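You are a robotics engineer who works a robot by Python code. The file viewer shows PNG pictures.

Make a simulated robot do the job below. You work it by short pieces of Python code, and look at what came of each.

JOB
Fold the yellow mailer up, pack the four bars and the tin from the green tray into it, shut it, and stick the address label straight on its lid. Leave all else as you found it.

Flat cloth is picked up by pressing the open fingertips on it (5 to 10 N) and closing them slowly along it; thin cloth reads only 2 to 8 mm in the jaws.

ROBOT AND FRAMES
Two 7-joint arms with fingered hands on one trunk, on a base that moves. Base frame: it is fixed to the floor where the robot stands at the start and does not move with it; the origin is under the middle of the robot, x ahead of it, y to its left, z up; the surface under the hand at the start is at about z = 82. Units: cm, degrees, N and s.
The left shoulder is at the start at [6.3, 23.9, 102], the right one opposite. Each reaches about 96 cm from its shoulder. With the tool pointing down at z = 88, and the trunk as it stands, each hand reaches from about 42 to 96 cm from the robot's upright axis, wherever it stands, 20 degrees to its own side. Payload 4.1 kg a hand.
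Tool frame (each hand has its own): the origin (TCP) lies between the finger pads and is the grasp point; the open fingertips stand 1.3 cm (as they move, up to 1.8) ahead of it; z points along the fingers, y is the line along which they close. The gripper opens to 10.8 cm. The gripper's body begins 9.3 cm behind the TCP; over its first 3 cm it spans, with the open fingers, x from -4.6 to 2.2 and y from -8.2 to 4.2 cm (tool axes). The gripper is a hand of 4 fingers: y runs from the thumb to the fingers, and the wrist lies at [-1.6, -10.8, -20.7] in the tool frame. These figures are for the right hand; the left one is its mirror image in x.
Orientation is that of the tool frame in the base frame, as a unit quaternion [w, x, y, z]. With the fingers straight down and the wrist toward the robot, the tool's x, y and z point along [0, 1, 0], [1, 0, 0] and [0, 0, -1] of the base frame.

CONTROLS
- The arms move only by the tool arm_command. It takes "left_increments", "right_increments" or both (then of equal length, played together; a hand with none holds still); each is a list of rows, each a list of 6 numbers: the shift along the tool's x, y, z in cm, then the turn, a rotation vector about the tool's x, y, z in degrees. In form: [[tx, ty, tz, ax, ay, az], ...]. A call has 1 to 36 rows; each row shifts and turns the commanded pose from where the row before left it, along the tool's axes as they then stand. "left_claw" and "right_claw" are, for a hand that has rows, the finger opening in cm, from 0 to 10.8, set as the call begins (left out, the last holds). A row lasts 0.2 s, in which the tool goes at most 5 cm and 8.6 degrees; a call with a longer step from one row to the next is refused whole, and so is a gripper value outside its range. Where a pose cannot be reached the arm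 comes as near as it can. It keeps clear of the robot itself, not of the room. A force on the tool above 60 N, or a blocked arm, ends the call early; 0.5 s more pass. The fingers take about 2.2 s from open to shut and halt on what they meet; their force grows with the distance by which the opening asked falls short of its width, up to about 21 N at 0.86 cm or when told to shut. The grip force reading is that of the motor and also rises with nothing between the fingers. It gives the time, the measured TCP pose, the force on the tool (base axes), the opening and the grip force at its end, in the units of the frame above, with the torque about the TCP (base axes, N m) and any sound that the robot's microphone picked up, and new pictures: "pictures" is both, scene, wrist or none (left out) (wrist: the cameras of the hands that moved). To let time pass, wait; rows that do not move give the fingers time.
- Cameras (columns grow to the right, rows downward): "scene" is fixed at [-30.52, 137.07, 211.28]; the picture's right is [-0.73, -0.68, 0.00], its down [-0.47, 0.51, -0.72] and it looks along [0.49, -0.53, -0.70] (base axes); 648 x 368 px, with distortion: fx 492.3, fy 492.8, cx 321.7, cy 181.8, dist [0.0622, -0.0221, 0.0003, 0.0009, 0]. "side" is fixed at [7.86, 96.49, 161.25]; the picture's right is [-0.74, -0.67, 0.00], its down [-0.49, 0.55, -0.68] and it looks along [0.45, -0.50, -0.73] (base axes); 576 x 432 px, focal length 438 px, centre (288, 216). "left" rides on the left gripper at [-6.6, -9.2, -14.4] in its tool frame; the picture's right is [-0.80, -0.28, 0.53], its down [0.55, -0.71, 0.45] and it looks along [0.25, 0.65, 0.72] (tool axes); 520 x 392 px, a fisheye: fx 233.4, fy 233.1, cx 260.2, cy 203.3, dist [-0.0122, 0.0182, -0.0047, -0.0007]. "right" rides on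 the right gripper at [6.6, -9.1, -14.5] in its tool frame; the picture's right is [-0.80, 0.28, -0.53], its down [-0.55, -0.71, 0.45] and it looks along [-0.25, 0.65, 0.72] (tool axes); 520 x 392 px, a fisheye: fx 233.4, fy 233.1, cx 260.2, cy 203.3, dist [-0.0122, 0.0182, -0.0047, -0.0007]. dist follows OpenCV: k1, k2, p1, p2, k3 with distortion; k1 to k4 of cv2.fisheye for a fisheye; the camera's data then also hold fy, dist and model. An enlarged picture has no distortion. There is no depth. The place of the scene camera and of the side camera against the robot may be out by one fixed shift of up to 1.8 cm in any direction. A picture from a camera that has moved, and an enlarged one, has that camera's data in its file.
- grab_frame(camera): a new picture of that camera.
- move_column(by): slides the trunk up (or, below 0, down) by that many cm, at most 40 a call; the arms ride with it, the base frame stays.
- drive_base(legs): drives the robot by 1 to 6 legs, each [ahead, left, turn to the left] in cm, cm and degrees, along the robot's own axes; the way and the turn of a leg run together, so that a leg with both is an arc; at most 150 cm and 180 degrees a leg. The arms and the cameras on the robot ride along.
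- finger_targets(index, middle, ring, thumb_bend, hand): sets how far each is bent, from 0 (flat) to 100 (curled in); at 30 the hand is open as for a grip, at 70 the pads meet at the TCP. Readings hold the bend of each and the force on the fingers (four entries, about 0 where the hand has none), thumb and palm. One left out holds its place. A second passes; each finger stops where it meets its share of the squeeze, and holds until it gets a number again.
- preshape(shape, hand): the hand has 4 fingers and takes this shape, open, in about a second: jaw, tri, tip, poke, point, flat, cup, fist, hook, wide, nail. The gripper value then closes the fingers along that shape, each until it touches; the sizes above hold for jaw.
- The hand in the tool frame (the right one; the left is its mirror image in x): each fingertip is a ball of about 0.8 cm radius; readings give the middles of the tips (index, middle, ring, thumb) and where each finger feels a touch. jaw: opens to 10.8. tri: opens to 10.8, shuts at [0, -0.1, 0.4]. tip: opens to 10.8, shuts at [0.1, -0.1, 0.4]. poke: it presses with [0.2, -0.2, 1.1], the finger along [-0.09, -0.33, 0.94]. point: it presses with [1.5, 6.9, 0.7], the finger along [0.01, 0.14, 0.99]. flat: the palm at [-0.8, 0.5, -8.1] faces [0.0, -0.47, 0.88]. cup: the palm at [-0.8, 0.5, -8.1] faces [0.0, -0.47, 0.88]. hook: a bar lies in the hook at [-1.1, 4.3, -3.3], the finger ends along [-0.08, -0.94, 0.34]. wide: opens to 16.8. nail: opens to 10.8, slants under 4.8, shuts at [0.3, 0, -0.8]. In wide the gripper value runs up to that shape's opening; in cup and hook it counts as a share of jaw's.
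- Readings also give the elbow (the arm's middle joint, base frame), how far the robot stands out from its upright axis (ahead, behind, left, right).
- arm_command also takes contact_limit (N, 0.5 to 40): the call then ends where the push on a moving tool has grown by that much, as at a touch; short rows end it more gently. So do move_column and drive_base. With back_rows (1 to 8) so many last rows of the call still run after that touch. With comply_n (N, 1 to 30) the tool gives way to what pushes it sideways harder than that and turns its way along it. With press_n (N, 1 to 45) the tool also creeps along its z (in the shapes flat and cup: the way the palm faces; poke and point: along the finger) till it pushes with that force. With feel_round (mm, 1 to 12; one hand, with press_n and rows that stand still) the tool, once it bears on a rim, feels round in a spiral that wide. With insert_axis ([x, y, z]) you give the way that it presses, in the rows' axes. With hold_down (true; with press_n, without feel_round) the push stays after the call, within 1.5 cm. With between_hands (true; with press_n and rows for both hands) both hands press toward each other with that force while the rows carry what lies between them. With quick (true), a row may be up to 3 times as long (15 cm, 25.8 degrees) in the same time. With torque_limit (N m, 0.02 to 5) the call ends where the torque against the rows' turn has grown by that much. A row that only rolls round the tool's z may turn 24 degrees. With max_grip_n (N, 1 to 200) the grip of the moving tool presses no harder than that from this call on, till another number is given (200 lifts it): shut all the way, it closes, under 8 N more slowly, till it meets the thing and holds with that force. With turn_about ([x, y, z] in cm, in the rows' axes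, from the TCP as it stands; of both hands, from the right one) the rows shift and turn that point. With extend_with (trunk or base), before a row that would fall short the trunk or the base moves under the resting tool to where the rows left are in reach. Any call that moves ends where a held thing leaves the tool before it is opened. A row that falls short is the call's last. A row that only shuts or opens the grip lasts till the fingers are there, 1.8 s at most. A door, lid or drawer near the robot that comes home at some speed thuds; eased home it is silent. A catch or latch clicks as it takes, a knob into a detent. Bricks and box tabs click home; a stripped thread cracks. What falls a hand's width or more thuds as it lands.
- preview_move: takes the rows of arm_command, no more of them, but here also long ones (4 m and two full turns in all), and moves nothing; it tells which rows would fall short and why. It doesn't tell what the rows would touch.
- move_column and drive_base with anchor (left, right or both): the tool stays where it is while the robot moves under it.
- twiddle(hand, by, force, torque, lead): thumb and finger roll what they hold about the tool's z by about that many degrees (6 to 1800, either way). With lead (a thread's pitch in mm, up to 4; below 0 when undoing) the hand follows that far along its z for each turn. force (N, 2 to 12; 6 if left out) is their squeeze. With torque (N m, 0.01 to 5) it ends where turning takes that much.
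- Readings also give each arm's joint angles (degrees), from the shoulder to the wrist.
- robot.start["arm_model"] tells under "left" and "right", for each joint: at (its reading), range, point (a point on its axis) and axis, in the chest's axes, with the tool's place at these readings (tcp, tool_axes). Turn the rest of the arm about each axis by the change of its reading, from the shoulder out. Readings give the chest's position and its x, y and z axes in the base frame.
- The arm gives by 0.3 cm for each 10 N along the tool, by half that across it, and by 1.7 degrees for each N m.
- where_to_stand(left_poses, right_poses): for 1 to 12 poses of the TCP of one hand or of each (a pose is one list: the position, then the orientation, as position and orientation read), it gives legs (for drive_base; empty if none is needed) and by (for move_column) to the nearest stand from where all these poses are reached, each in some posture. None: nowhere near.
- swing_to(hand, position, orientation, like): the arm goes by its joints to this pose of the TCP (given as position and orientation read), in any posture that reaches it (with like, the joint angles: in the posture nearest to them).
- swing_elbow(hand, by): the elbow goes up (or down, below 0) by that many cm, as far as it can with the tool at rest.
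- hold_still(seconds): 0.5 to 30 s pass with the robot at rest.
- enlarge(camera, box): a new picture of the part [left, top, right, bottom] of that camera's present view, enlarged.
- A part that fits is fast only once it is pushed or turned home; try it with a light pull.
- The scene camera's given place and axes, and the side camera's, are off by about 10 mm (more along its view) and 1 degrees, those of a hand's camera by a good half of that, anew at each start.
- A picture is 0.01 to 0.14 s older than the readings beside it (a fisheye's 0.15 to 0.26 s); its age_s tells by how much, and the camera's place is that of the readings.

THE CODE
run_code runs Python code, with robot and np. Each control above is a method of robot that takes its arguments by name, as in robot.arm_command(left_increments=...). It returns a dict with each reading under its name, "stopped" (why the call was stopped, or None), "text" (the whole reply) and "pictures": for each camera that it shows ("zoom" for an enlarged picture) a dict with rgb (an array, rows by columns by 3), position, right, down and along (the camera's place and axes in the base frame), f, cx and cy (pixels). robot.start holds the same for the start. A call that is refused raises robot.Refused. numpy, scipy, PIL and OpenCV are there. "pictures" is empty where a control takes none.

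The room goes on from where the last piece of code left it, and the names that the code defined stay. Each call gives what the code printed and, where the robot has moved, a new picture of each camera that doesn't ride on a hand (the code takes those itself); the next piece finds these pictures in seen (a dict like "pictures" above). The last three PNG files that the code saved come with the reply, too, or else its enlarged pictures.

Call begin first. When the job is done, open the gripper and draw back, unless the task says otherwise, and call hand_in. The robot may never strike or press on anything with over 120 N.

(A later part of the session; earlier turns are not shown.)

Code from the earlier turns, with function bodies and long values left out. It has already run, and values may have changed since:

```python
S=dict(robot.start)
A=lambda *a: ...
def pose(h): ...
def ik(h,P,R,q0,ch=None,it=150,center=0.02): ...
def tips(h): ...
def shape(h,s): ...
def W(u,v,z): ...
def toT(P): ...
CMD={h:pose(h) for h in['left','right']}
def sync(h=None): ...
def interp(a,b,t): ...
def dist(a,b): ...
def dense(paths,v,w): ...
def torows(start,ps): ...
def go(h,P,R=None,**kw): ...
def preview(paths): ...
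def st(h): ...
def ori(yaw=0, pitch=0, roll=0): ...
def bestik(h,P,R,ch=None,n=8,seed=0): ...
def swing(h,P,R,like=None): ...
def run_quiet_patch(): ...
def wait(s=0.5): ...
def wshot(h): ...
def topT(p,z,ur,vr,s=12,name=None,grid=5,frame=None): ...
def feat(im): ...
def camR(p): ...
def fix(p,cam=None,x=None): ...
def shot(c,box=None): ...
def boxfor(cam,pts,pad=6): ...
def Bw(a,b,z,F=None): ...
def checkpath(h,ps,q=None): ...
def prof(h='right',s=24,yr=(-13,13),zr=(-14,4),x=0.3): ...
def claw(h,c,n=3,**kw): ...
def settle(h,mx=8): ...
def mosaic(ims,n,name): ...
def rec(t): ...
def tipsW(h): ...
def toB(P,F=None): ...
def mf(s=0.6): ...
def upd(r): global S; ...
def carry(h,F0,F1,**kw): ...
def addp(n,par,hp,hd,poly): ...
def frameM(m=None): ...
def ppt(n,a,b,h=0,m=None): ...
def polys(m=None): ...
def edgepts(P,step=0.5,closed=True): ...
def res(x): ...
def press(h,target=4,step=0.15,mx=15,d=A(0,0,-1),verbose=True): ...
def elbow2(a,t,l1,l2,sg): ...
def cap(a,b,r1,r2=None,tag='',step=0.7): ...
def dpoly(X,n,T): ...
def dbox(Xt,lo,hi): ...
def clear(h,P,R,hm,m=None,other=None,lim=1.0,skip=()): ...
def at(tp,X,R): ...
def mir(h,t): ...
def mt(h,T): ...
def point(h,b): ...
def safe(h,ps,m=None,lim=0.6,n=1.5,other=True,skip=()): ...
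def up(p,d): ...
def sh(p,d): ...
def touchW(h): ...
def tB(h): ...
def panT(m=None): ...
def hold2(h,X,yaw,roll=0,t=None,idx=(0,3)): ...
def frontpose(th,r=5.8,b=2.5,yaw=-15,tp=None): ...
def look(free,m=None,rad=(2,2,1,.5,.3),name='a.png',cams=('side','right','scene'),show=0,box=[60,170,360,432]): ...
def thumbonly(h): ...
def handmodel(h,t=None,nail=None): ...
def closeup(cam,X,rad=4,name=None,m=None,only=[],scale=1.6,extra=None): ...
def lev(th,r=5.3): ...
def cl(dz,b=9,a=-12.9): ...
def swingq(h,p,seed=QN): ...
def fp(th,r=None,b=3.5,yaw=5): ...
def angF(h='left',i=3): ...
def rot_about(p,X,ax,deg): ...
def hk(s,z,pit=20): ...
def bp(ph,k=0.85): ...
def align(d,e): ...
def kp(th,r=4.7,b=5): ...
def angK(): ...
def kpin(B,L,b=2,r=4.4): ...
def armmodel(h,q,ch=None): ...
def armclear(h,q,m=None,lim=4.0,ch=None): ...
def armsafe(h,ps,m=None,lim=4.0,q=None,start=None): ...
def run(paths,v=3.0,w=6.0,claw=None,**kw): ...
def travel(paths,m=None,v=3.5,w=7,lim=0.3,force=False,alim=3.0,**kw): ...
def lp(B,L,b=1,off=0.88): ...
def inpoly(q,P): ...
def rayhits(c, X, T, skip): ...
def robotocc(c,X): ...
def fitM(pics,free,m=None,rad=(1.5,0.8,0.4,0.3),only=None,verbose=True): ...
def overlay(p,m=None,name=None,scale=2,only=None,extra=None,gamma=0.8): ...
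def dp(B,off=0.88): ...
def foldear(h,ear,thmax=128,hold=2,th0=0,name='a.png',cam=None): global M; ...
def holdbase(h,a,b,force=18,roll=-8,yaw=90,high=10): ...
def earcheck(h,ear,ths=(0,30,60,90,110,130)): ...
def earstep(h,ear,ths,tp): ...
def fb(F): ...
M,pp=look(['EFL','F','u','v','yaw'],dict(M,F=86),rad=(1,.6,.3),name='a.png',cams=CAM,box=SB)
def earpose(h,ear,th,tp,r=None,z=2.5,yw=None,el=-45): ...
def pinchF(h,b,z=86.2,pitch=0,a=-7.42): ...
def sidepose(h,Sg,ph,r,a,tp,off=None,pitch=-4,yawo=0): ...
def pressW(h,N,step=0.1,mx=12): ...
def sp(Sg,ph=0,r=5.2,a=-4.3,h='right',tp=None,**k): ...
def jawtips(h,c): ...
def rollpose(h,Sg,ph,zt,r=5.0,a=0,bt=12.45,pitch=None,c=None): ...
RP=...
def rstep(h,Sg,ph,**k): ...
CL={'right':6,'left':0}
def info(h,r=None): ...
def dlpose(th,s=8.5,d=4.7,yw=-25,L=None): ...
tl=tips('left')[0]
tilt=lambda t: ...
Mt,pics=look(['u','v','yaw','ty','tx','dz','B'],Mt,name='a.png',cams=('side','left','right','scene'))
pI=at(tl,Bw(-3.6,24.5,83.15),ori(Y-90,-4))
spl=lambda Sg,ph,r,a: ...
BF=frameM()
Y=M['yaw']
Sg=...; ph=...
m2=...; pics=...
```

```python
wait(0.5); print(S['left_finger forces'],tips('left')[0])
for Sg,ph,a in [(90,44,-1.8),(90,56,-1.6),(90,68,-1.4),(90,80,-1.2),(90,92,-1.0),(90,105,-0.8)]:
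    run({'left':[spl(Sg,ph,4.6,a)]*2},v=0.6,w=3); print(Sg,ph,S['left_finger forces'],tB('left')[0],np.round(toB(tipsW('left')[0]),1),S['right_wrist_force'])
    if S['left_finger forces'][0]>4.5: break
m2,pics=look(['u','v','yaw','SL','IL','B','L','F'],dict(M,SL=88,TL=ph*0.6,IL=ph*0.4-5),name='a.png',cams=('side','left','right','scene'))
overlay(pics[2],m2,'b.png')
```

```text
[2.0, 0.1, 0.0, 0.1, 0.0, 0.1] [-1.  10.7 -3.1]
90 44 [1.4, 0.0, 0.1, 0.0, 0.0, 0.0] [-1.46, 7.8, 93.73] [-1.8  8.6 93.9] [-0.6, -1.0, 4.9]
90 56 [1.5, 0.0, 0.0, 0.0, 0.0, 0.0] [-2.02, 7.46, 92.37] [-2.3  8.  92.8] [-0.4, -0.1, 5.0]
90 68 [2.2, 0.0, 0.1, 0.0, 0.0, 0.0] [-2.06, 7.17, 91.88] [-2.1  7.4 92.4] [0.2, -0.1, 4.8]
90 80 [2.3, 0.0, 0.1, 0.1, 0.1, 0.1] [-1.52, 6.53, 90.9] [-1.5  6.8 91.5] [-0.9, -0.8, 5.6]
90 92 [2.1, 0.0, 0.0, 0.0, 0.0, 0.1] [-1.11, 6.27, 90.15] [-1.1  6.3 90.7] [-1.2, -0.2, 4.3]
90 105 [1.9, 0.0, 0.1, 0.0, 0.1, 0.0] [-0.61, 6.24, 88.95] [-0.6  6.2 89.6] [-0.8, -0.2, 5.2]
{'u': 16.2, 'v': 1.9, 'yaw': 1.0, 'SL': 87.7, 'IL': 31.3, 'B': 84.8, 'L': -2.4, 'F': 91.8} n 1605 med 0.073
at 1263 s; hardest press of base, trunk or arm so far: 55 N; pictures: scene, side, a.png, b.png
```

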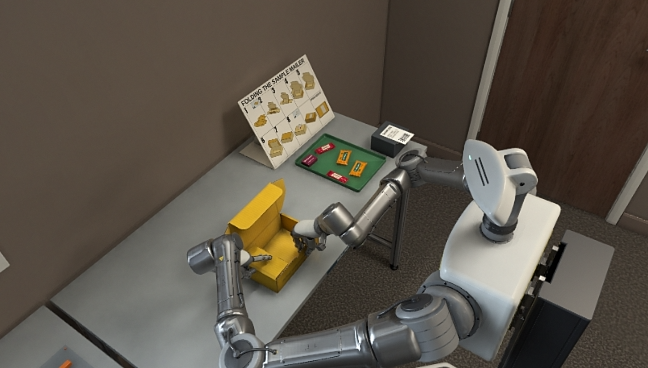

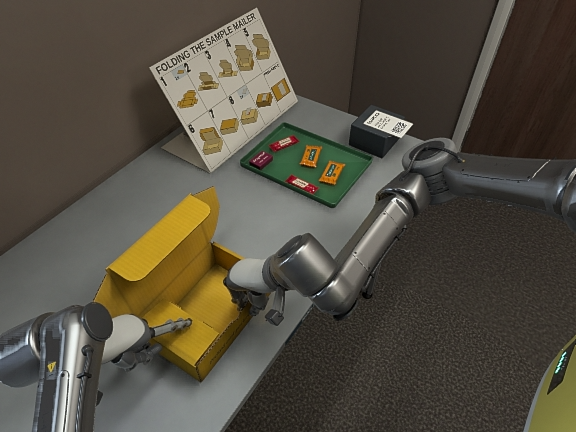

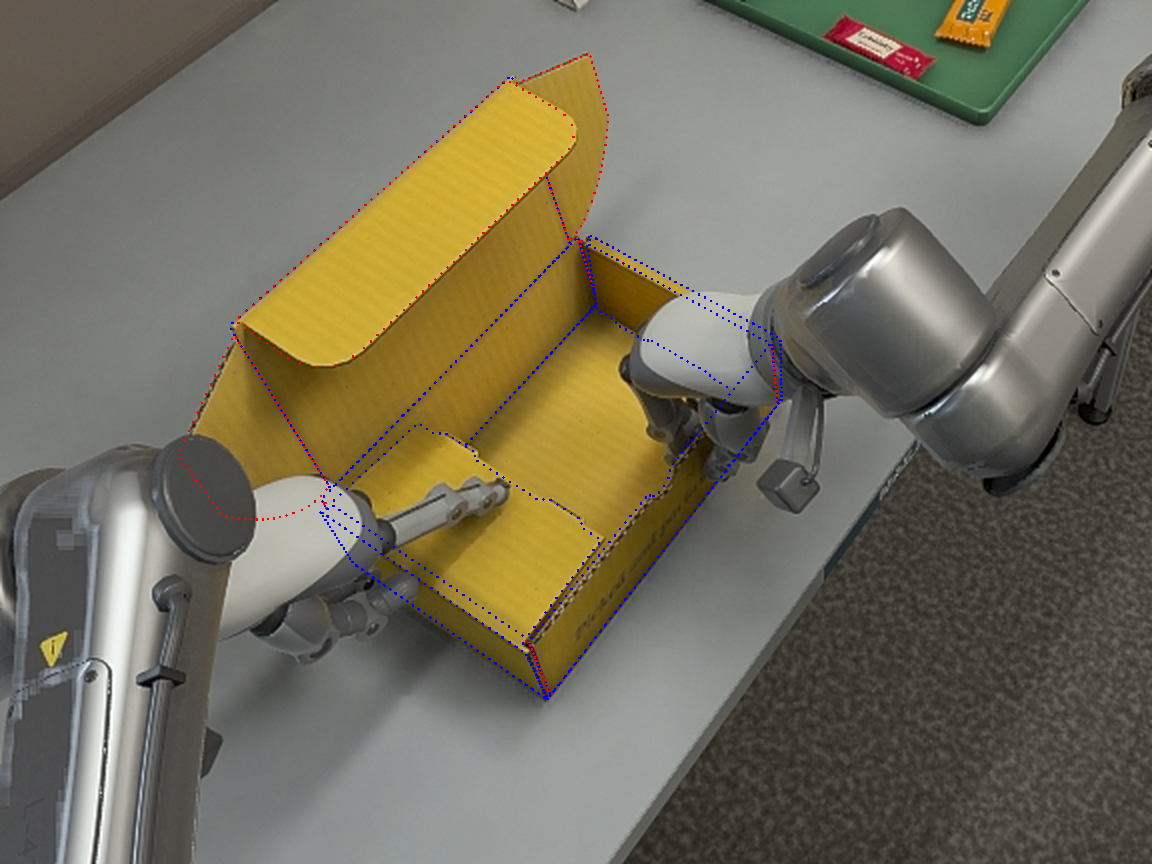

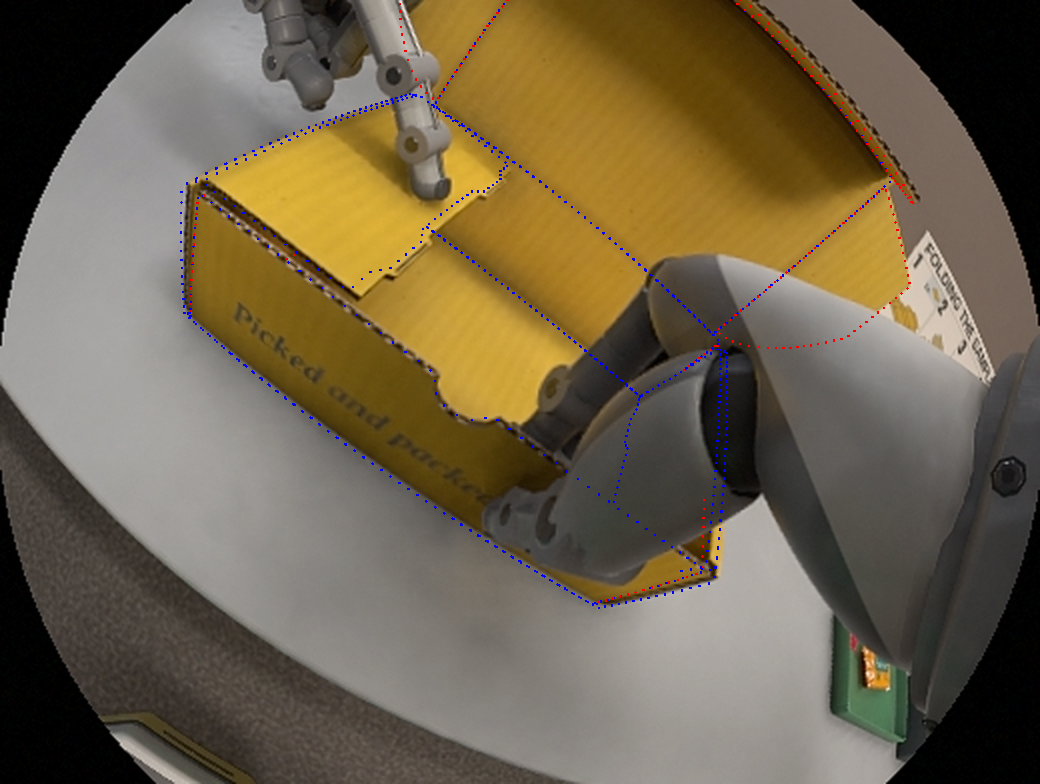

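```python
M.update({k:m2[k] for k in('u','v','yaw','F','B','L')}); BF=frameM(); Y=M['yaw']
wait(25); print(S['left_finger forces'])
run({'left':[spl(90,ph,4.6,-1) for ph in (90,70,50,30)]+[spl(80,25,5,-1),spl(68,20,5,-1)]},v=0.8,w=3); print(S['left_finger forces'])
go('left',CMD['left'][0]+BF[1]@A(0,3,3))
shape('left','jaw'); claw('left',6,max_grip_n=200); settle('left'); print(tips('left'))
pressW('right',6)
m2,pics=look(['u','v','yaw','SL','TL','IL','B','L','F'],dict(M,SL=66,TL=50,IL=28),name='a.png',cams=('side','left','right','scene'))
overlay(pics[2],m2,'b.png'); st('right')
M.update(m2); BF=frameM(); Y=M['yaw']
for Sg,ph,k in RP:
    (P,R),c,pt,mm=rollpose('left',Sg,ph,**k)
    cl_=clear('left',P,R,handmodel('left',jawtips('left',c)),mm,(pose('right'),handmodel('right')),0.6)
    print(Sg,ph,round(c,2),round(pt),{k:v for k,v in cl_.items() if k[0] not in 'IES'},checkpath('left',[(P,R)])[0][::3],armclear('left',ik('left',P,R,S['left_joint angles'])[0],mm))
```

```text
[0.8, 0.0, 0.0, 0.0, 0.0, 0.0]
[0.0, 0.0, 0.0, 0.1, 0.0, 0.0]
[[-0.87  3.69  0.4 ]
 [ 1.01  3.8   0.38]
 [ 2.75  3.79 -0.02]
 [ 0.5  -3.73  0.31]]
pressW right [-1.67  0.11  6.46] [10.4, 5.4, 2.8, 0.0, 20.5, 0.0] [ 9.31 -2.03 85.55]
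{'u': 16.1, 'v': 2.1, 'yaw': 1.7, 'SL': 60.2, 'TL': 62.4, 'IL': 14.6, 'B': 86.5, 'L': -3.0, 'F': 90.4} n 1880 med 0.053
right uvz [ 9.44 -2.03 85.66] err [0.13 0.   0.11] F [-2.1 -0.1  6.7] ff [10.4, 5.4, 2.8, 0.0, 20.5, 0.0] q [53, 33, -76, 113, 20, -84, 86]
66 82 6 30 {} ([40, 42, -28, 82, 114, -70, -68], 45) {}
78 85 6 30 {} ([40, 40, -29, 82, 113, -68, -67], 47) {}
88 90 5.9 35 {} ([38, 36, -26, 78, 114, -69, -72], 46) {}
89 110 5.35 24 {} ([43, 40, -36, 83, 107, -64, -63], 51) {}
89 125 4.68 16 {} ([46, 41, -42, 85, 102, -62, -57], 53) {}
89 140 3.83 8 {} ([49, 42, -48, 87, 97, -62, -51], 53) {}
89 155 2.83 2 {} ([52, 42, -53, 88, 93, -62, -47], 53) {}
89 168 1.83 -1 {} ([52, 42, -54, 88, 91, -63, -45], 52) {}
90 180 0.85 -2 {} ([53, 42, -55, 88, 90, -63, -45], 52) {}
at 1301 s; hardest press of base, trunk or arm so far: 55 N; pictures: scene, side, a.png, b.png
```

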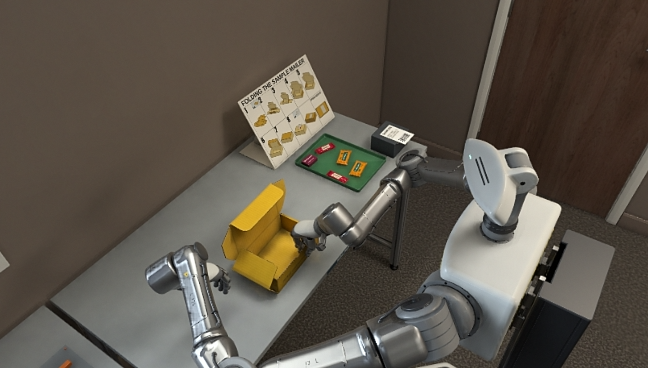

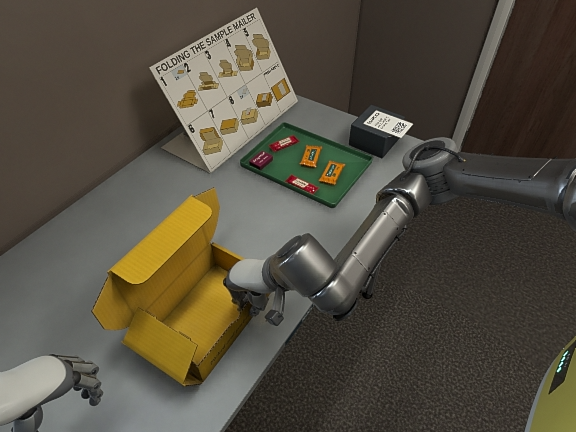

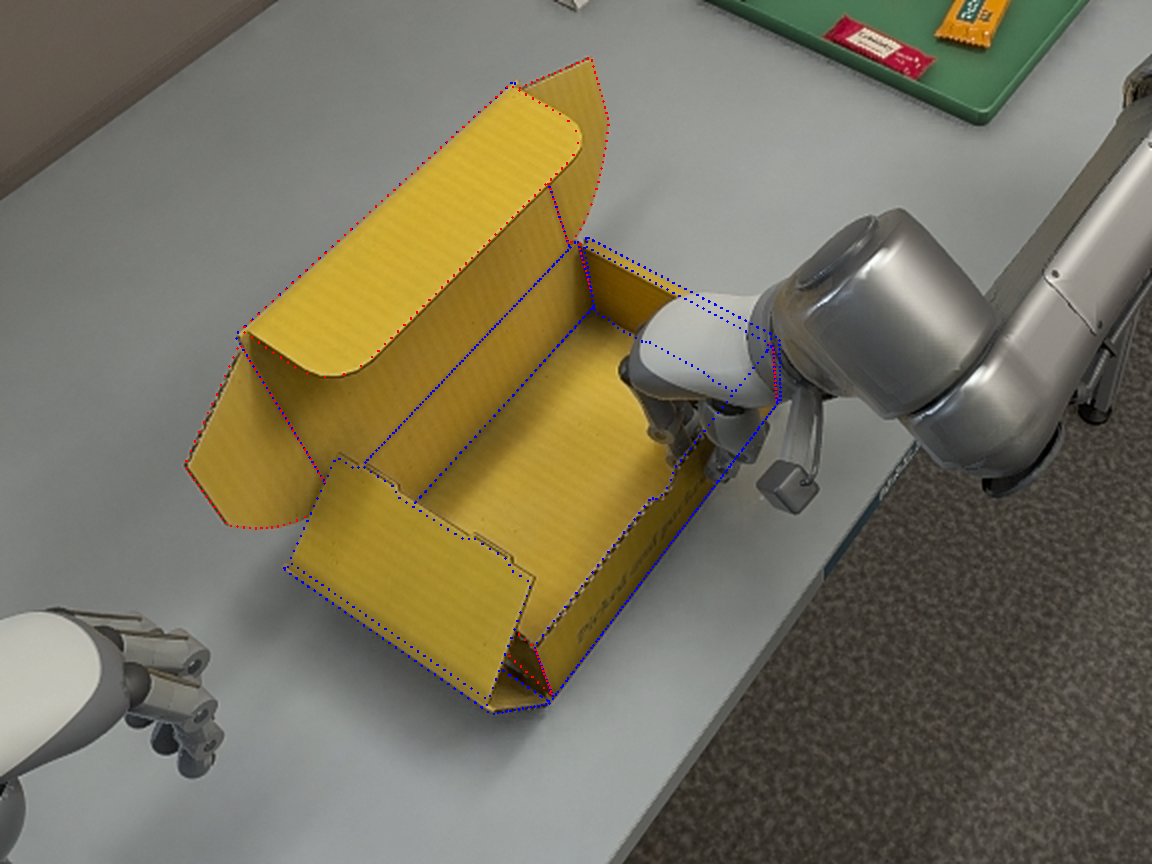

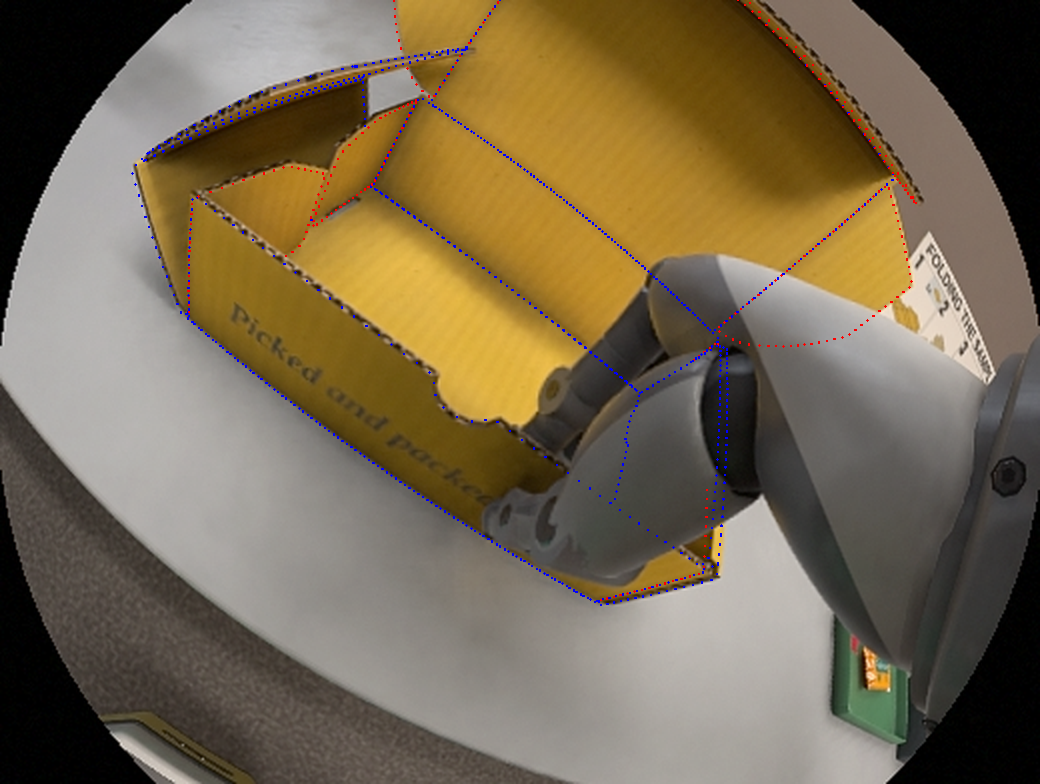

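```python
CL['left']=6
p0=rollpose('left',60,77,0,pitch=33,c=6)[0]
travel({'left':[sh(p0,BF[1]@A(0,2,3)),sh(p0,BF[1]@A(0,0.4,0.5))]},v=2,lim=0.1)
for Sg,ph,k in [(66,80,dict(zt=0,pitch=33,c=6)),(73,83,dict(zt=0,pitch=33,c=6)),(80,86,dict(zt=0,pitch=34,c=6)),(88,90,dict(zt=86.2,r=5.1)),(89,100,dict(zt=86,r=5.2)),(89,112,dict(zt=85.8,r=5.2)),(89,125,dict(zt=85.5,r=5.2)),(89,135,dict(zt=85.3,r=5.15)),(89,145,dict(zt=85.1,r=5.05))]:
    rstep('left',Sg,ph,**k)
    if max(S['left_finger forces'])>6: break
m2,pics=look(['u','v','yaw','SL','IL','B','L','F'],dict(M,SL=88,TL=ph*0.65,IL=ph*0.35-3),name='a.png',cams=('side','left','right','scene'))
overlay(pics[2],m2,'b.png')
```

```text
66 80 c 6 6.0 [0.1, 0.0, 0.0, 0.0, 0.0, 0.0] [[-1.5, 10.8, 92.7], [-0.2, 17.1, 88.8]] [-0.1  0.1  0.3] []
73 83 c 6 5.93 [0.1, 0.2, 0.0, 0.1, 0.1, 0.0] [[-1.5, 9.1, 92.2], [-0.1, 15.4, 88.3]] [ 0.5 -0.4  0. ] []
80 86 c 6 6.0 [0.0, 0.5, 0.0, 0.1, 0.0, 0.0] [[-1.8, 7.8, 91.6], [-0.3, 14.0, 87.7]] [0.  0.7 0. ] []
88 90 c 5.98 6.01 [0.0, 0.6, 0.0, 0.0, 0.6, 0.0] [[-1.5, 6.3, 90.6], [-0.1, 12.5, 86.5]] [0.3 0.5 1.4] []
89 100 c 5.86 5.97 [0.0, 0.5, 0.0, 0.1, 0.1, 0.1] [[-1.5, 5.9, 89.6], [-0.1, 12.5, 86.3]] [-0.1  0.5  0.5] []
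89 112 c 5.4 4.83 [0.6, 0.5, 0.0, 0.0, 2.4, 0.0] [[-1.6, 6.4, 88.5], [-0.5, 12.4, 86.3]] [1.4 1.8 2.5] []
89 125 c 4.81 4.85 [1.2, 0.3, 0.0, 0.1, 0.0, 0.0] [[-1.6, 6.4, 87.2], [-0.5, 12.6, 85.7]] [-0.6 -1.1  2.8] []
89 135 c 4.22 4.21 [1.7, 0.3, 0.6, 0.0, 3.2, 0.0] [[-1.4, 7.0, 86.4], [-0.4, 12.5, 85.7]] [0.7 0.4 0.6] []
89 145 c 3.54 3.53 [2.5, 0.5, 0.0, 0.0, 6.3, 0.1] [[-1.5, 7.6, 85.9], [-0.6, 12.3, 85.7]] [0.8 3.3 2.8] []
{'u': 16.2, 'v': 2.0, 'yaw': 1.4, 'SL': 88.5, 'IL': 63.3, 'B': 86.7, 'L': -2.6, 'F': 90.9} n 1333 med 0.043
at 1316 s; hardest press of base, trunk or arm so far: 55 N; pictures: scene, side, a.png, b.png
```

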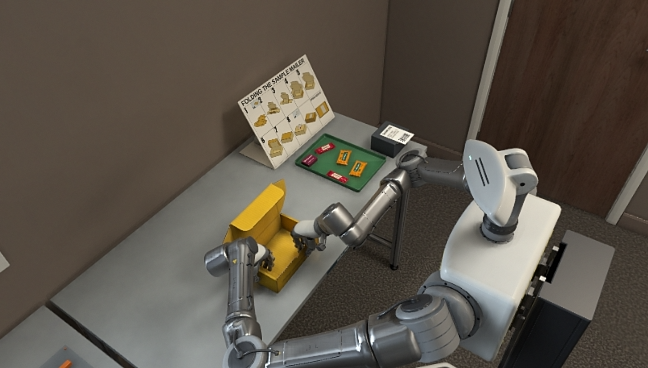

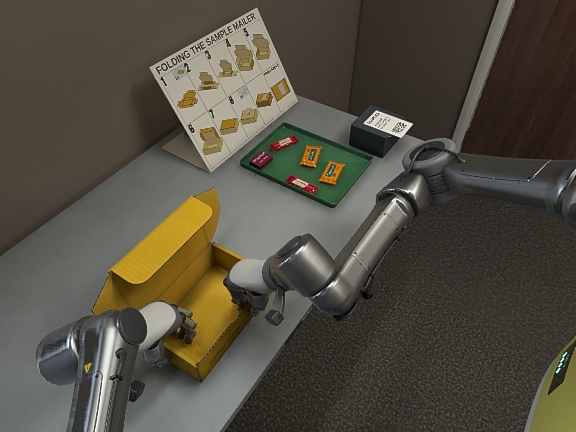

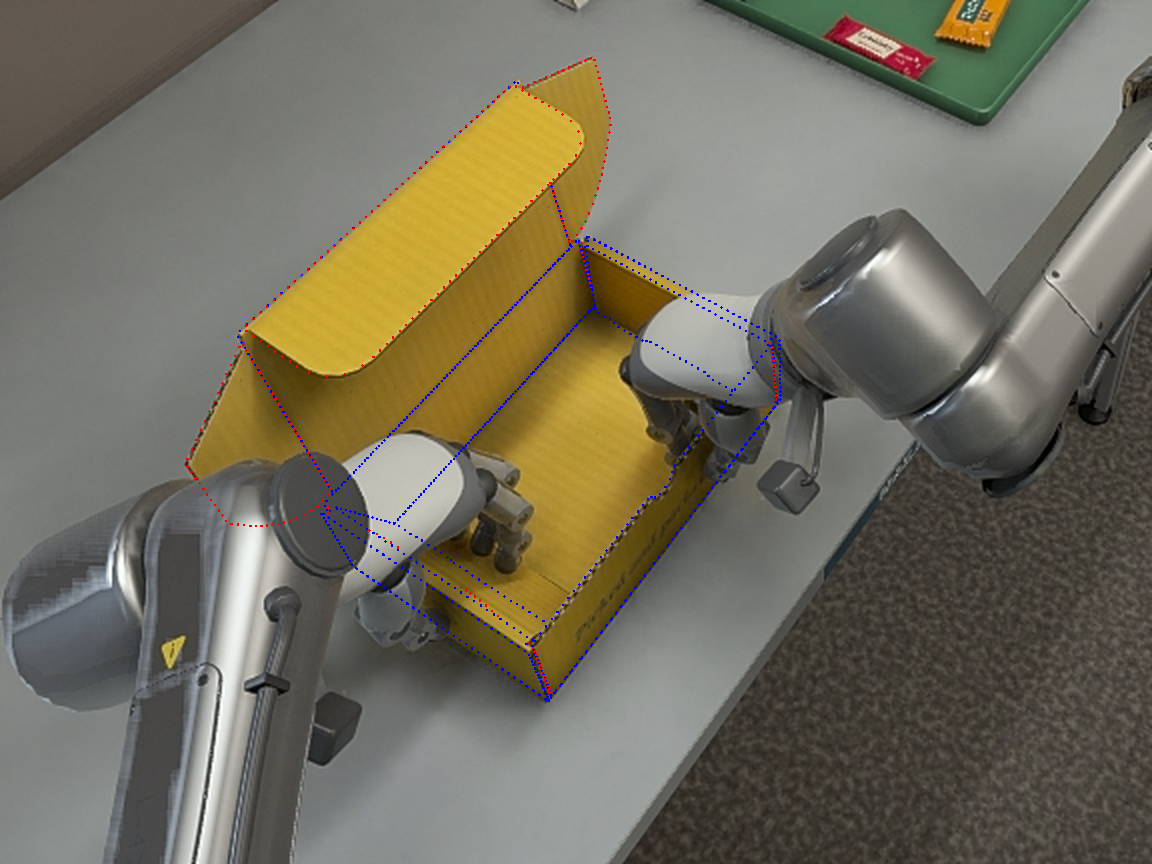

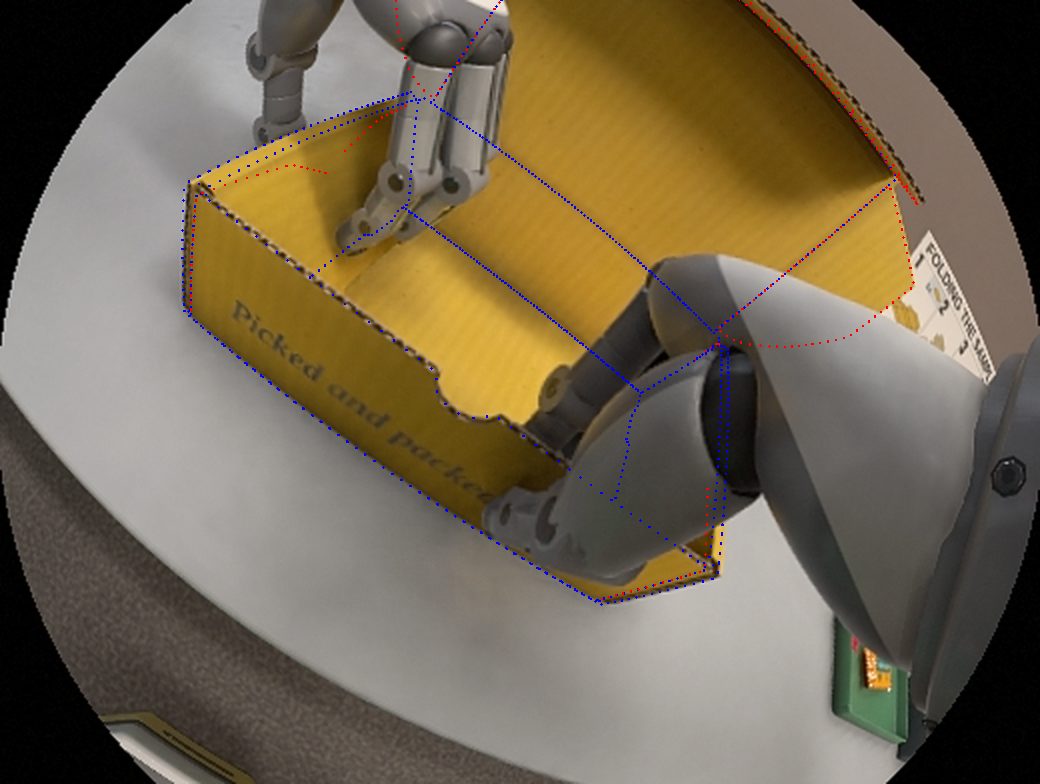

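```python
M.update({k:m2[k] for k in('u','v','yaw','F','B','L')}); BF=frameM(); Y=M['yaw']
for Sg,ph,k in [(89,153,dict(zt=84.9,r=5.15,bt=12.5)),(89,160,dict(zt=84.7,r=5.05,bt=12.5))]:
    r=rstep('left',Sg,ph,**k)
def home(h,n=14,sg=1):
    for k in range(n):
        r=wait(0.8)
        f=BF[1].T@np.array(S[h+'_mean force'])
        d=A(0,(sg*(12.42-(S[h+'_opening']+1.4)/2)-toB(CMD[h][0])[1])*0.7,np.clip((f[2]-0.0)*0.04,-0.1,0.15))
        r=go(h,CMD[h][0]+BF[1]@d); info(h,r)
        if S[h+'_opening']<0.8: break
r=run({'left':[sh(CMD['left'],BF[1]@A(0,0.15,0.1))]*2},claw=1.4); info('left',r)
r=run({'left':[sh(CMD['left'],BF[1]@A(0,0.15,0.05))]*2},claw=0); info('left',r)
home('left')
p,_=closeup('right',Bw(0,10,84),7,'b.png')
```

```text
89 153 c 3.09 3.14 [2.2, 0.1, 0.0, 0.0, 2.2, 0.1] [[-1.6, 8.1, 85.3], [-0.5, 12.5, 85.4]] [-1.8  0.7  3.5] []
89 160 c 2.53 2.61 [2.6, 0.5, 0.0, 0.1, 7.5, 0.0] [[-1.5, 8.6, 85.0], [-0.8, 12.1, 85.1]] [0.7 4.6 4.6] []
op 2.31 [8.2, 3.2, 1.1, 0.1, 16.2, 0.0] [[-1.4, 9.0, 85.1], [-0.6, 12.4, 85.1]] [0.8 4.8 2.2] other [-0.  -0.3  6.2] []
op 2.13 [9.6, 3.5, 1.2, 0.0, 15.8, 0.0] [[-1.6, 9.1, 84.9], [-0.6, 12.4, 85.2]] [1.2 0.4 1.1] other [-0.6  0.1  7.4] []
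op 2.1 [8.6, 3.4, 1.0, 0.0, 15.4, 0.1] [[-1.5, 9.0, 84.9], [-0.6, 12.3, 85.2]] [0.5 2.6 2.2] other [-1.  -0.1  6.9] []
op 2.1 [9.0, 4.4, 0.6, 0.1, 16.4, 0.1] [[-1.4, 9.1, 85.2], [-0.4, 12.4, 85.4]] [0.9 1.9 0.2] other [-1.5 -2.1  7. ] []
op 2.01 [9.2, 5.2, 1.8, 0.0, 15.3, 0.1] [[-1.6, 9.2, 85.1], [-0.8, 12.4, 85.3]] [ 0.6 -1.1 -1. ] other [-1.4 -1.   6.5] []
op 2.0 [9.1, 4.9, 1.7, 0.0, 15.7, 0.1] [[-1.6, 9.3, 85.1], [-0.8, 12.5, 85.3]] [ 0.1  0.6 -0.3] other [-0.7  0.2  5.9] []
op 1.99 [8.9, 3.8, 1.6, 0.1, 15.0, 0.1] [[-1.6, 9.3, 85.1], [-0.8, 12.5, 85.3]] [ 1.5  0.7 -0.3] other [-0.3 -0.   5.8] []
op 1.94 [8.5, 3.8, 1.5, 0.0, 15.0, 0.1] [[-1.6, 9.3, 85.1], [-0.8, 12.6, 85.3]] [ 0.   0.6 -0.4] other [-0.4 -0.7  6.5] []
op 1.96 [8.0, 4.1, 1.3, 0.0, 15.2, 0.0] [[-1.7, 9.4, 85.2], [-0.8, 12.6, 85.3]] [ 0.1  1.5 -0.7] other [-0.1 -0.8  6.2] []
op 1.82 [8.1, 4.7, 1.3, 0.1, 15.5, 0.0] [[-1.7, 9.4, 85.1], [-0.6, 12.4, 85.3]] [ 0.7  1.1 -0.3] other [-1.1 -1.2  5.9] []
op 1.83 [7.9, 4.4, 1.4, 0.1, 15.8, 0.1] [[-1.7, 9.4, 85.1], [-0.6, 12.4, 85.3]] [-0.3  2.8  0.3] other [ 0.5 -1.6  5.2] []
op 1.83 [7.8, 4.3, 1.1, 0.0, 15.4, 0.0] [[-1.6, 9.5, 85.1], [-0.6, 12.4, 85.3]] [ 0.1  1.  -0.2] other [-0.7 -1.1  5.6] []
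op 1.79 [7.4, 4.0, 1.8, 0.0, 15.2, 0.0] [[-1.6, 9.5, 85.2], [-0.6, 12.4, 85.3]] [ 0.3  3.  -0.3] other [-1.  -1.8  5.9] []
op 1.77 [8.3, 4.0, 1.7, 0.0, 14.8, 0.1] [[-1.5, 9.4, 84.9], [-0.7, 12.2, 85.2]] [ 0.4  1.8 -0.6] other [-1.  -0.7  5.8] []
op 1.69 [8.1, 3.8, 1.6, 0.0, 14.6, 0.0] [[-1.5, 9.5, 84.9], [-0.7, 12.3, 85.2]] [-0.9  1.2 -0.2] other [-0.2 -0.5  5.1] []
op 1.62 [8.0, 4.0, 1.8, 0.0, 15.0, 0.0] [[-1.6, 9.6, 85.0], [-0.7, 12.3, 85.2]] [ 0.1  1.6 -0.3] other [-1.1 -0.7  4.9] []
at 1342 s; hardest press of base, trunk or arm so far: 55 N; pictures: scene, side, b.png
```

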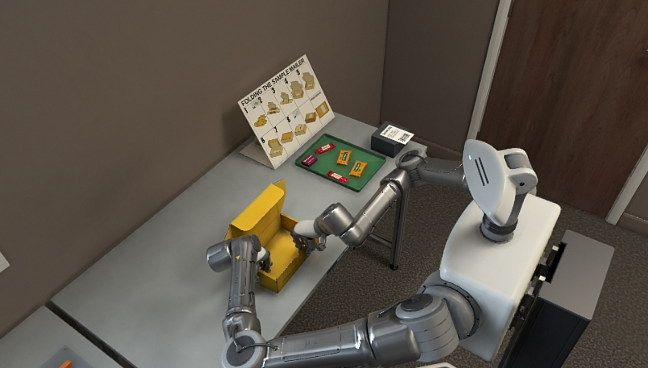

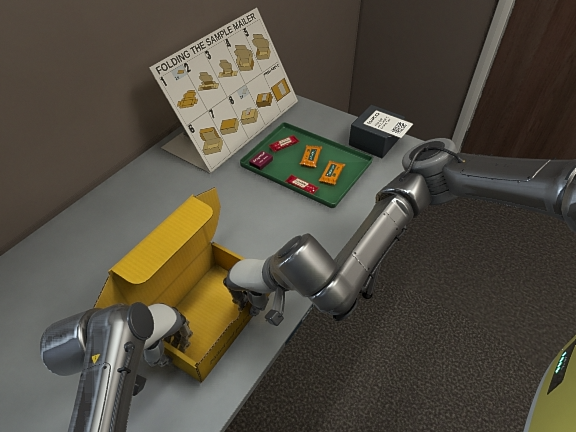

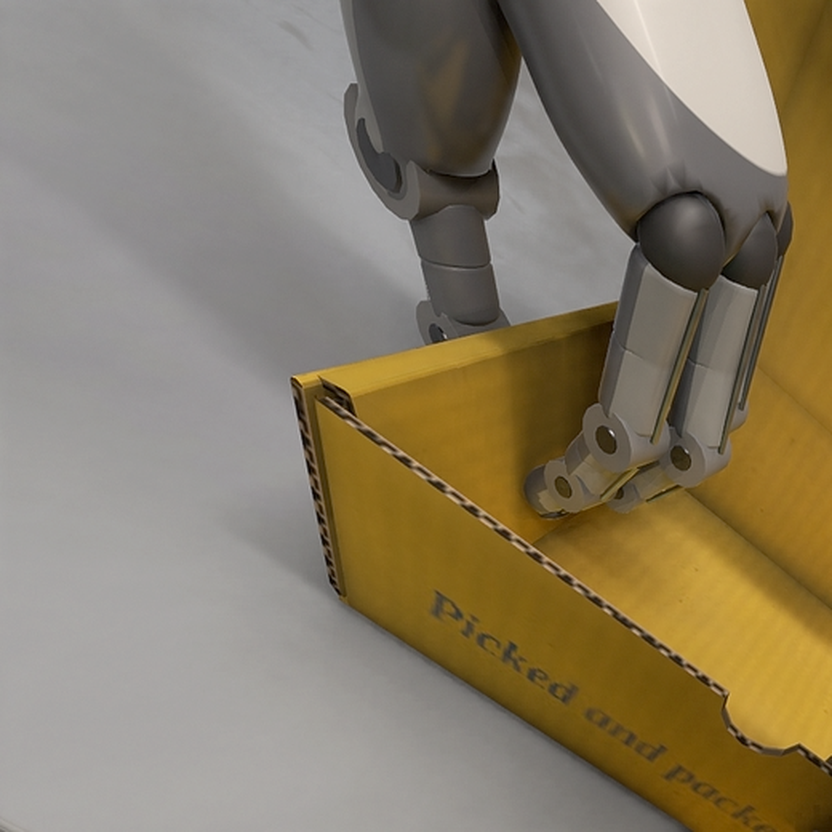

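```python
home('left',24)
r=wait(2); info('left',r)
p,_=closeup('right',Bw(0,10,84),7,'b.png')
```

```text
op 1.62 [8.0, 3.8, 1.7, 0.1, 14.8, 0.1] [[-1.6, 9.6, 85.0], [-0.7, 12.3, 85.2]] [0.  1.4 0.2] other [-0.6 -2.   5.2] []
op 1.57 [7.9, 3.7, 1.5, 0.1, 15.0, 0.1] [[-1.5, 9.7, 85.0], [-0.6, 12.4, 85.1]] [1.  1.8 0.9] other [-0.1 -1.7  6.3] []
op 1.45 [8.7, 4.1, 1.3, 0.1, 14.7, 0.0] [[-1.7, 9.8, 84.9], [-0.6, 12.4, 85.2]] [0.3 0.7 1.1] other [-1.7 -0.9  5.1] []
op 1.38 [8.3, 3.9, 1.3, 0.1, 15.0, 0.0] [[-1.6, 9.9, 85.0], [-0.6, 12.4, 85.2]] [1.9 1.6 0.5] other [-1.  -1.7  4.7] []
op 1.29 [8.7, 4.1, 0.9, 0.0, 15.5, 0.0] [[-1.5, 9.9, 85.0], [-0.7, 12.3, 85.2]] [1.3 1.7 0. ] other [-1.2 -1.5  4.6] []
op 1.27 [8.0, 3.8, 0.8, 0.0, 14.4, 0.1] [[-1.6, 10.0, 85.1], [-0.7, 12.4, 85.2]] [ 1.   2.1 -0.5] other [-1.1 -1.2  5.1] []
op 1.2 [7.3, 3.2, 0.7, 0.0, 13.6, 0.0] [[-1.5, 10.1, 85.1], [-0.7, 12.4, 85.3]] [ 0.8  2.1 -0.7] other [-0.4 -2.5  4.4] []
op 1.04 [8.1, 3.8, 0.6, 0.0, 14.3, 0.1] [[-1.4, 10.2, 85.0], [-0.7, 12.4, 85.3]] [1.  1.1 0.5] other [-0.8 -2.2  4.3] []
op 0.93 [8.3, 4.1, 1.6, 0.0, 16.0, 0.0] [[-1.4, 10.3, 85.0], [-0.7, 12.2, 85.2]] [0.1 1.4 0. ] other [ 2.4 -2.   4.1] []
op 0.92 [9.1, 4.7, 1.8, 0.0, 15.2, 0.0] [[-1.5, 10.3, 85.0], [-0.7, 12.3, 85.3]] [-0.2 -1.  -0.3] other [-0.   0.3  5.4] []
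op 0.93 [8.9, 5.3, 1.9, 0.0, 15.2, 0.0] [[-1.5, 10.4, 85.0], [-0.8, 12.3, 85.3]] [-0.8 -0.5 -0.2] other [ 0.5 -0.9  3.7] []
op 0.91 [8.6, 4.8, 2.9, 0.0, 15.8, 0.0] [[-1.5, 10.4, 85.0], [-0.8, 12.3, 85.3]] [-0.9 -0.9 -0.3] other [ 0.2 -0.8  4.8] []
op 0.91 [8.5, 4.7, 2.9, 0.0, 15.9, 0.1] [[-1.5, 10.4, 85.0], [-0.8, 12.4, 85.3]] [-0.8  0.   0.6] other [-0.5 -1.1  4.3] []
op 0.91 [8.5, 4.7, 2.7, 0.0, 16.1, 0.1] [[-1.5, 10.4, 85.0], [-0.8, 12.4, 85.3]] [0.8 1.2 0.2] other [-0.8 -1.3  5. ] []
op 0.91 [8.5, 4.7, 2.7, 0.0, 16.0, 0.0] [[-1.5, 10.3, 85.1], [-0.8, 12.3, 85.3]] [-0.7 -0.9  0.6] other [-0.5 -0.6  5.4] []
op 0.91 [8.5, 4.8, 2.8, 0.0, 16.0, 0.0] [[-1.5, 10.3, 85.1], [-0.8, 12.3, 85.3]] [ 0.2  0.5 -0.2] other [-0.8 -0.7  4.7] []
op 0.91 [8.6, 4.7, 2.7, 0.0, 16.0, 0.1] [[-1.5, 10.3, 85.1], [-0.8, 12.3, 85.3]] [0.7 0.7 0.3] other [-0.7  0.2  4. ] []
op 0.91 [8.0, 4.6, 2.6, 0.0, 16.4, 0.0] [[-1.6, 10.3, 85.1], [-0.8, 12.3, 85.4]] [ 0.8  1.6 -0.3] other [-2.4 -1.   4.6] []
op 0.91 [8.0, 4.7, 2.6, 0.1, 16.3, 0.0] [[-1.6, 10.3, 85.1], [-0.8, 12.3, 85.3]] [0.1 1.7 1. ] other [-0.8 -0.5  4.5] []
op 0.91 [8.3, 4.8, 2.6, 0.0, 16.2, 0.1] [[-1.6, 10.3, 85.1], [-0.8, 12.3, 85.3]] [ 0.7  0.1 -0.7] other [-0.9 -0.9  3.2] []
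op 0.91 [8.3, 4.7, 2.6, 0.1, 16.3, 0.0] [[-1.6, 10.3, 85.1], [-0.8, 12.3, 85.3]] [0.  1.2 0.7] other [-1.9  0.4  5. ] []
op 0.91 [8.2, 4.7, 2.6, 0.0, 16.3, 0.1] [[-1.6, 10.3, 85.1], [-0.8, 12.3, 85.3]] [ 1.   1.  -0.5] other [-1.9 -1.3  4.2] []
op 0.91 [8.2, 4.7, 2.7, 0.0, 16.4, 0.0] [[-1.6, 10.3, 85.1], [-0.8, 12.3, 85.3]] [0.6 1.  0. ] other [-1.4 -2.2  4.4] []
op 0.91 [8.1, 4.7, 2.8, 0.0, 16.2, 0.1] [[-1.5, 10.3, 85.1], [-0.8, 12.3, 85.4]] [ 0.6  0.5 -0.4] other [-2.2 -1.7  4.7] []
op 0.91 [8.3, 4.8, 2.8, 0.0, 16.0, 0.0] [[-1.5, 10.3, 85.1], [-0.8, 12.3, 85.4]] [0.8 0.1 0.1] other [-1.1  0.5  3.9] []
at 1380 s; hardest press of base, trunk or arm so far: 55 N; pictures: scene, side, b.png
```

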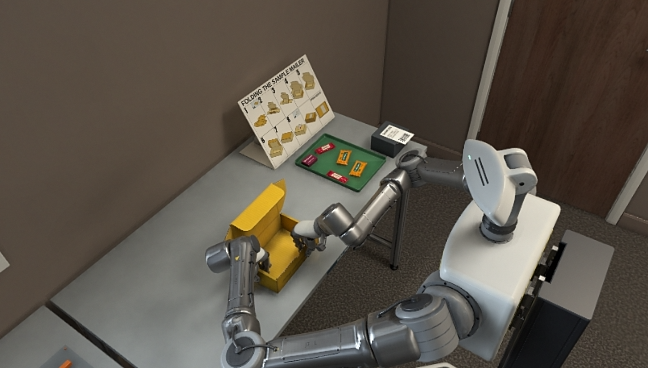

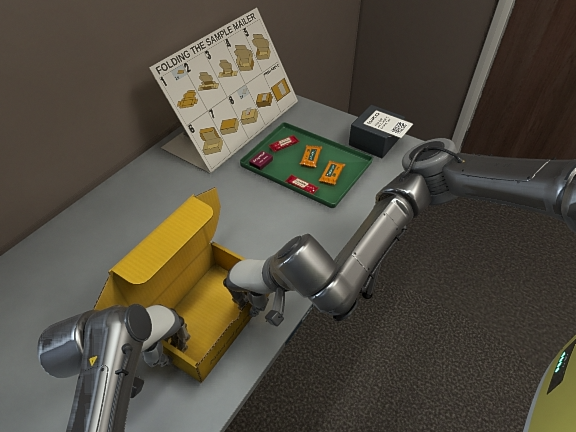

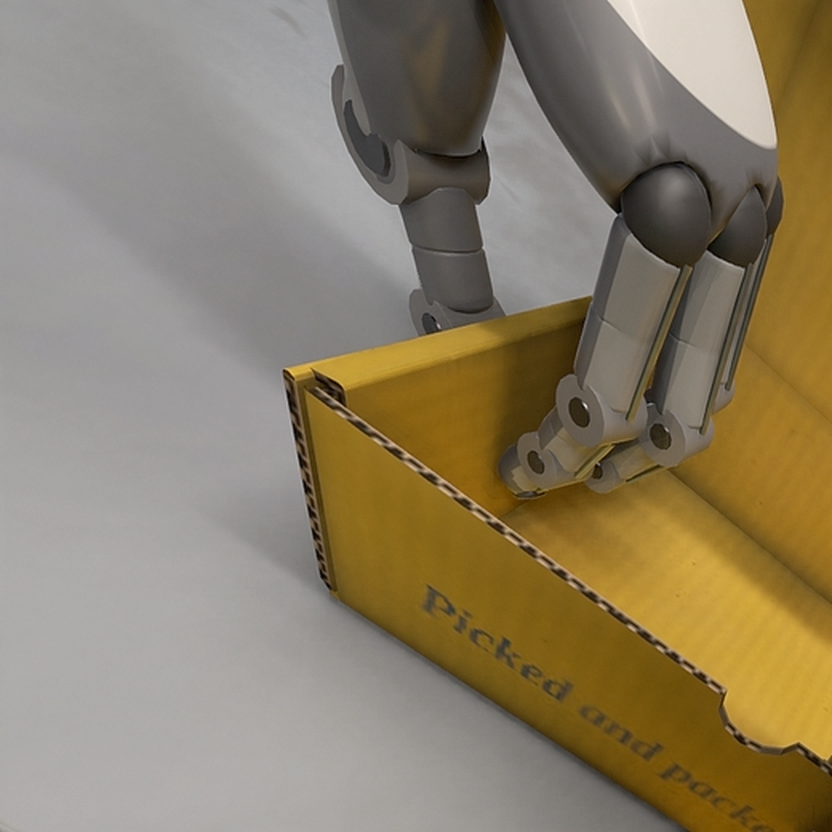

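```python
p,_=closeup('right',Bw(3.5,10.6,82.6),2.6,'a.png')
p,_=closeup('left',Bw(-7.4,11,85.5),3.5,'b.png')
print(toB(pose('right')[0]+pose('right')[1]@A(6.6,-9.1,-14.5)))
```

```text
[-16.5505753    2.15758846  99.82661683]
at 1380 s; hardest press of base, trunk or arm so far: 55 N; pictures: a.png, b.png
```

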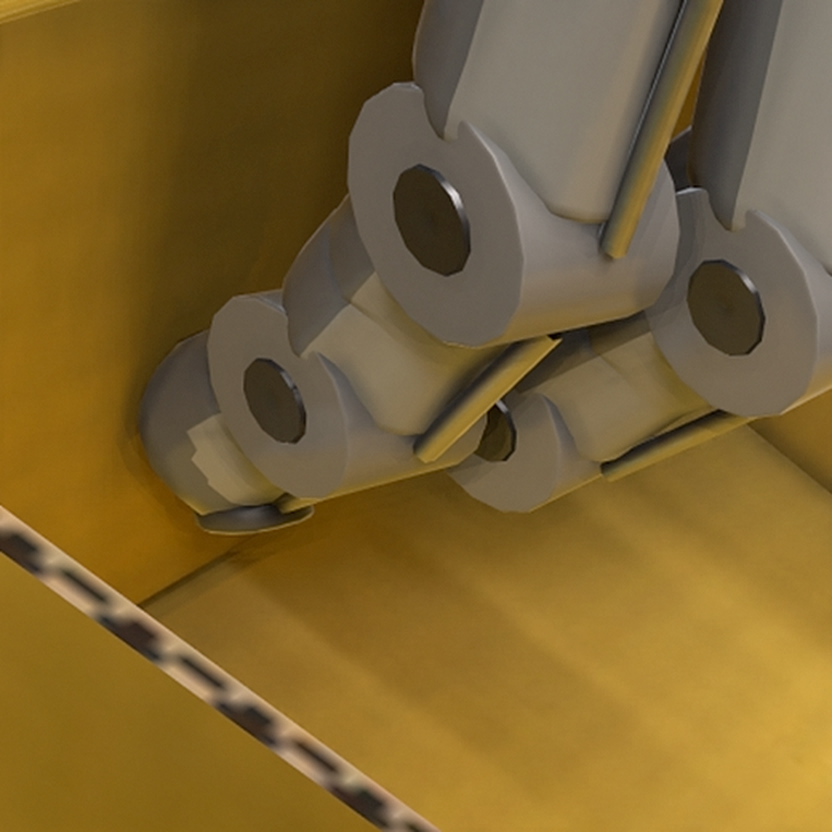

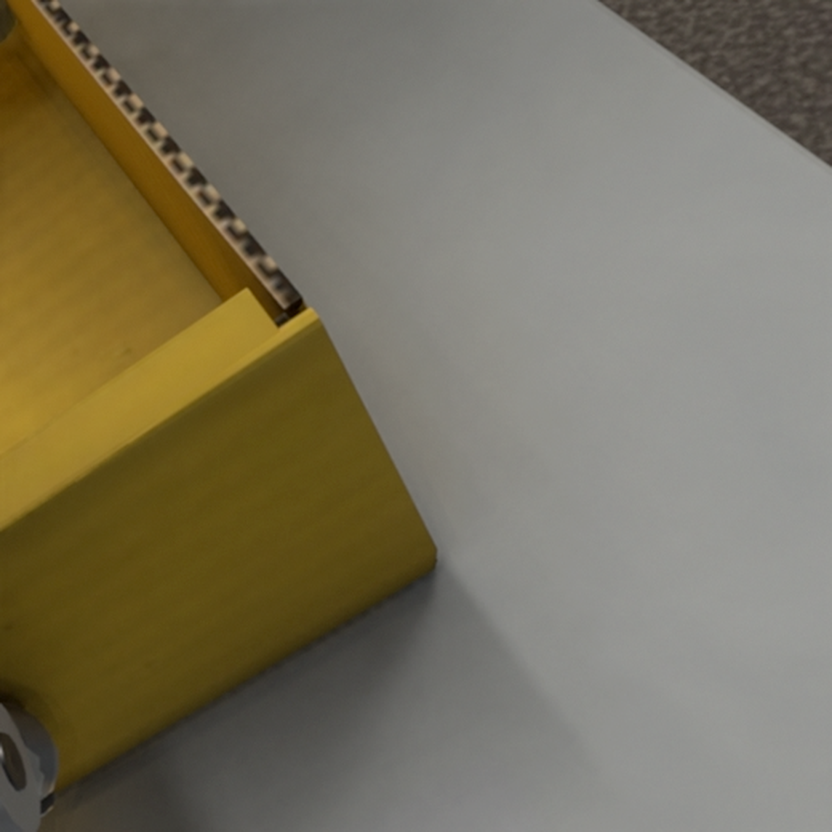

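```python
r=run({'left':[CMD['left']]*3},claw=1.6); info('left',r)
r=wait(1); info('left',r)
r=run({'left':[CMD['left']]*3},claw=3.2); r=wait(1); info('left',r)
M.update(SL=88.5,TL=90,IL=87,EFL=90,EBL=90)
p0=CMD['left']; p1=sh(p0,BF[1]@A(-3,0,0.5))
if max(S['left_finger forces'])<0.5:
    travel({'left':[p1,up(p1,5.5),sh(p1,BF[1]@A(-1,9,9))]},lim=0.0)
m2,pics=look(['u','v','yaw','SL','B','L','F','DR','DL','K'],name='a.png',cams=('side','left','right','scene'))
p,_=closeup('right',Bw(2,10.6,84),5,'b.png')
```

```text
op 1.62 [0.0, 0.3, 0.0, 0.0, 0.1, 0.1] [[-1.6, 9.9, 85.1], [-0.6, 12.8, 85.4]] [-0.4 -0.3  0. ] other [-0.5  1.   3.7] []
op 1.63 [0.0, 0.1, 0.0, 0.1, 0.0, 0.0] [[-1.6, 9.9, 85.1], [-0.6, 12.8, 85.4]] [-0.4 -0.3  0.3] other [0.4 1.2 3.2] []
  >> ['heard: click, click']
op 3.23 [0.1, 0.0, 0.0, 0.1, 0.0, 0.0] [[-1.5, 9.0, 85.1], [-0.5, 13.8, 85.2]] [-0.5  0.3  0.2] other [-0.6 -0.6  4. ] []
{'u': 16.2, 'v': 2.1, 'yaw': 1.1, 'SL': 88.0, 'B': 86.5, 'L': -2.4, 'F': 91.1, 'DR': 2.6, 'DL': 14.6, 'K': 103.2} n 1477 med 0.028
at 1387 s; hardest press of base, trunk or arm so far: 55 N; pictures: scene, side, a.png, b.png
```

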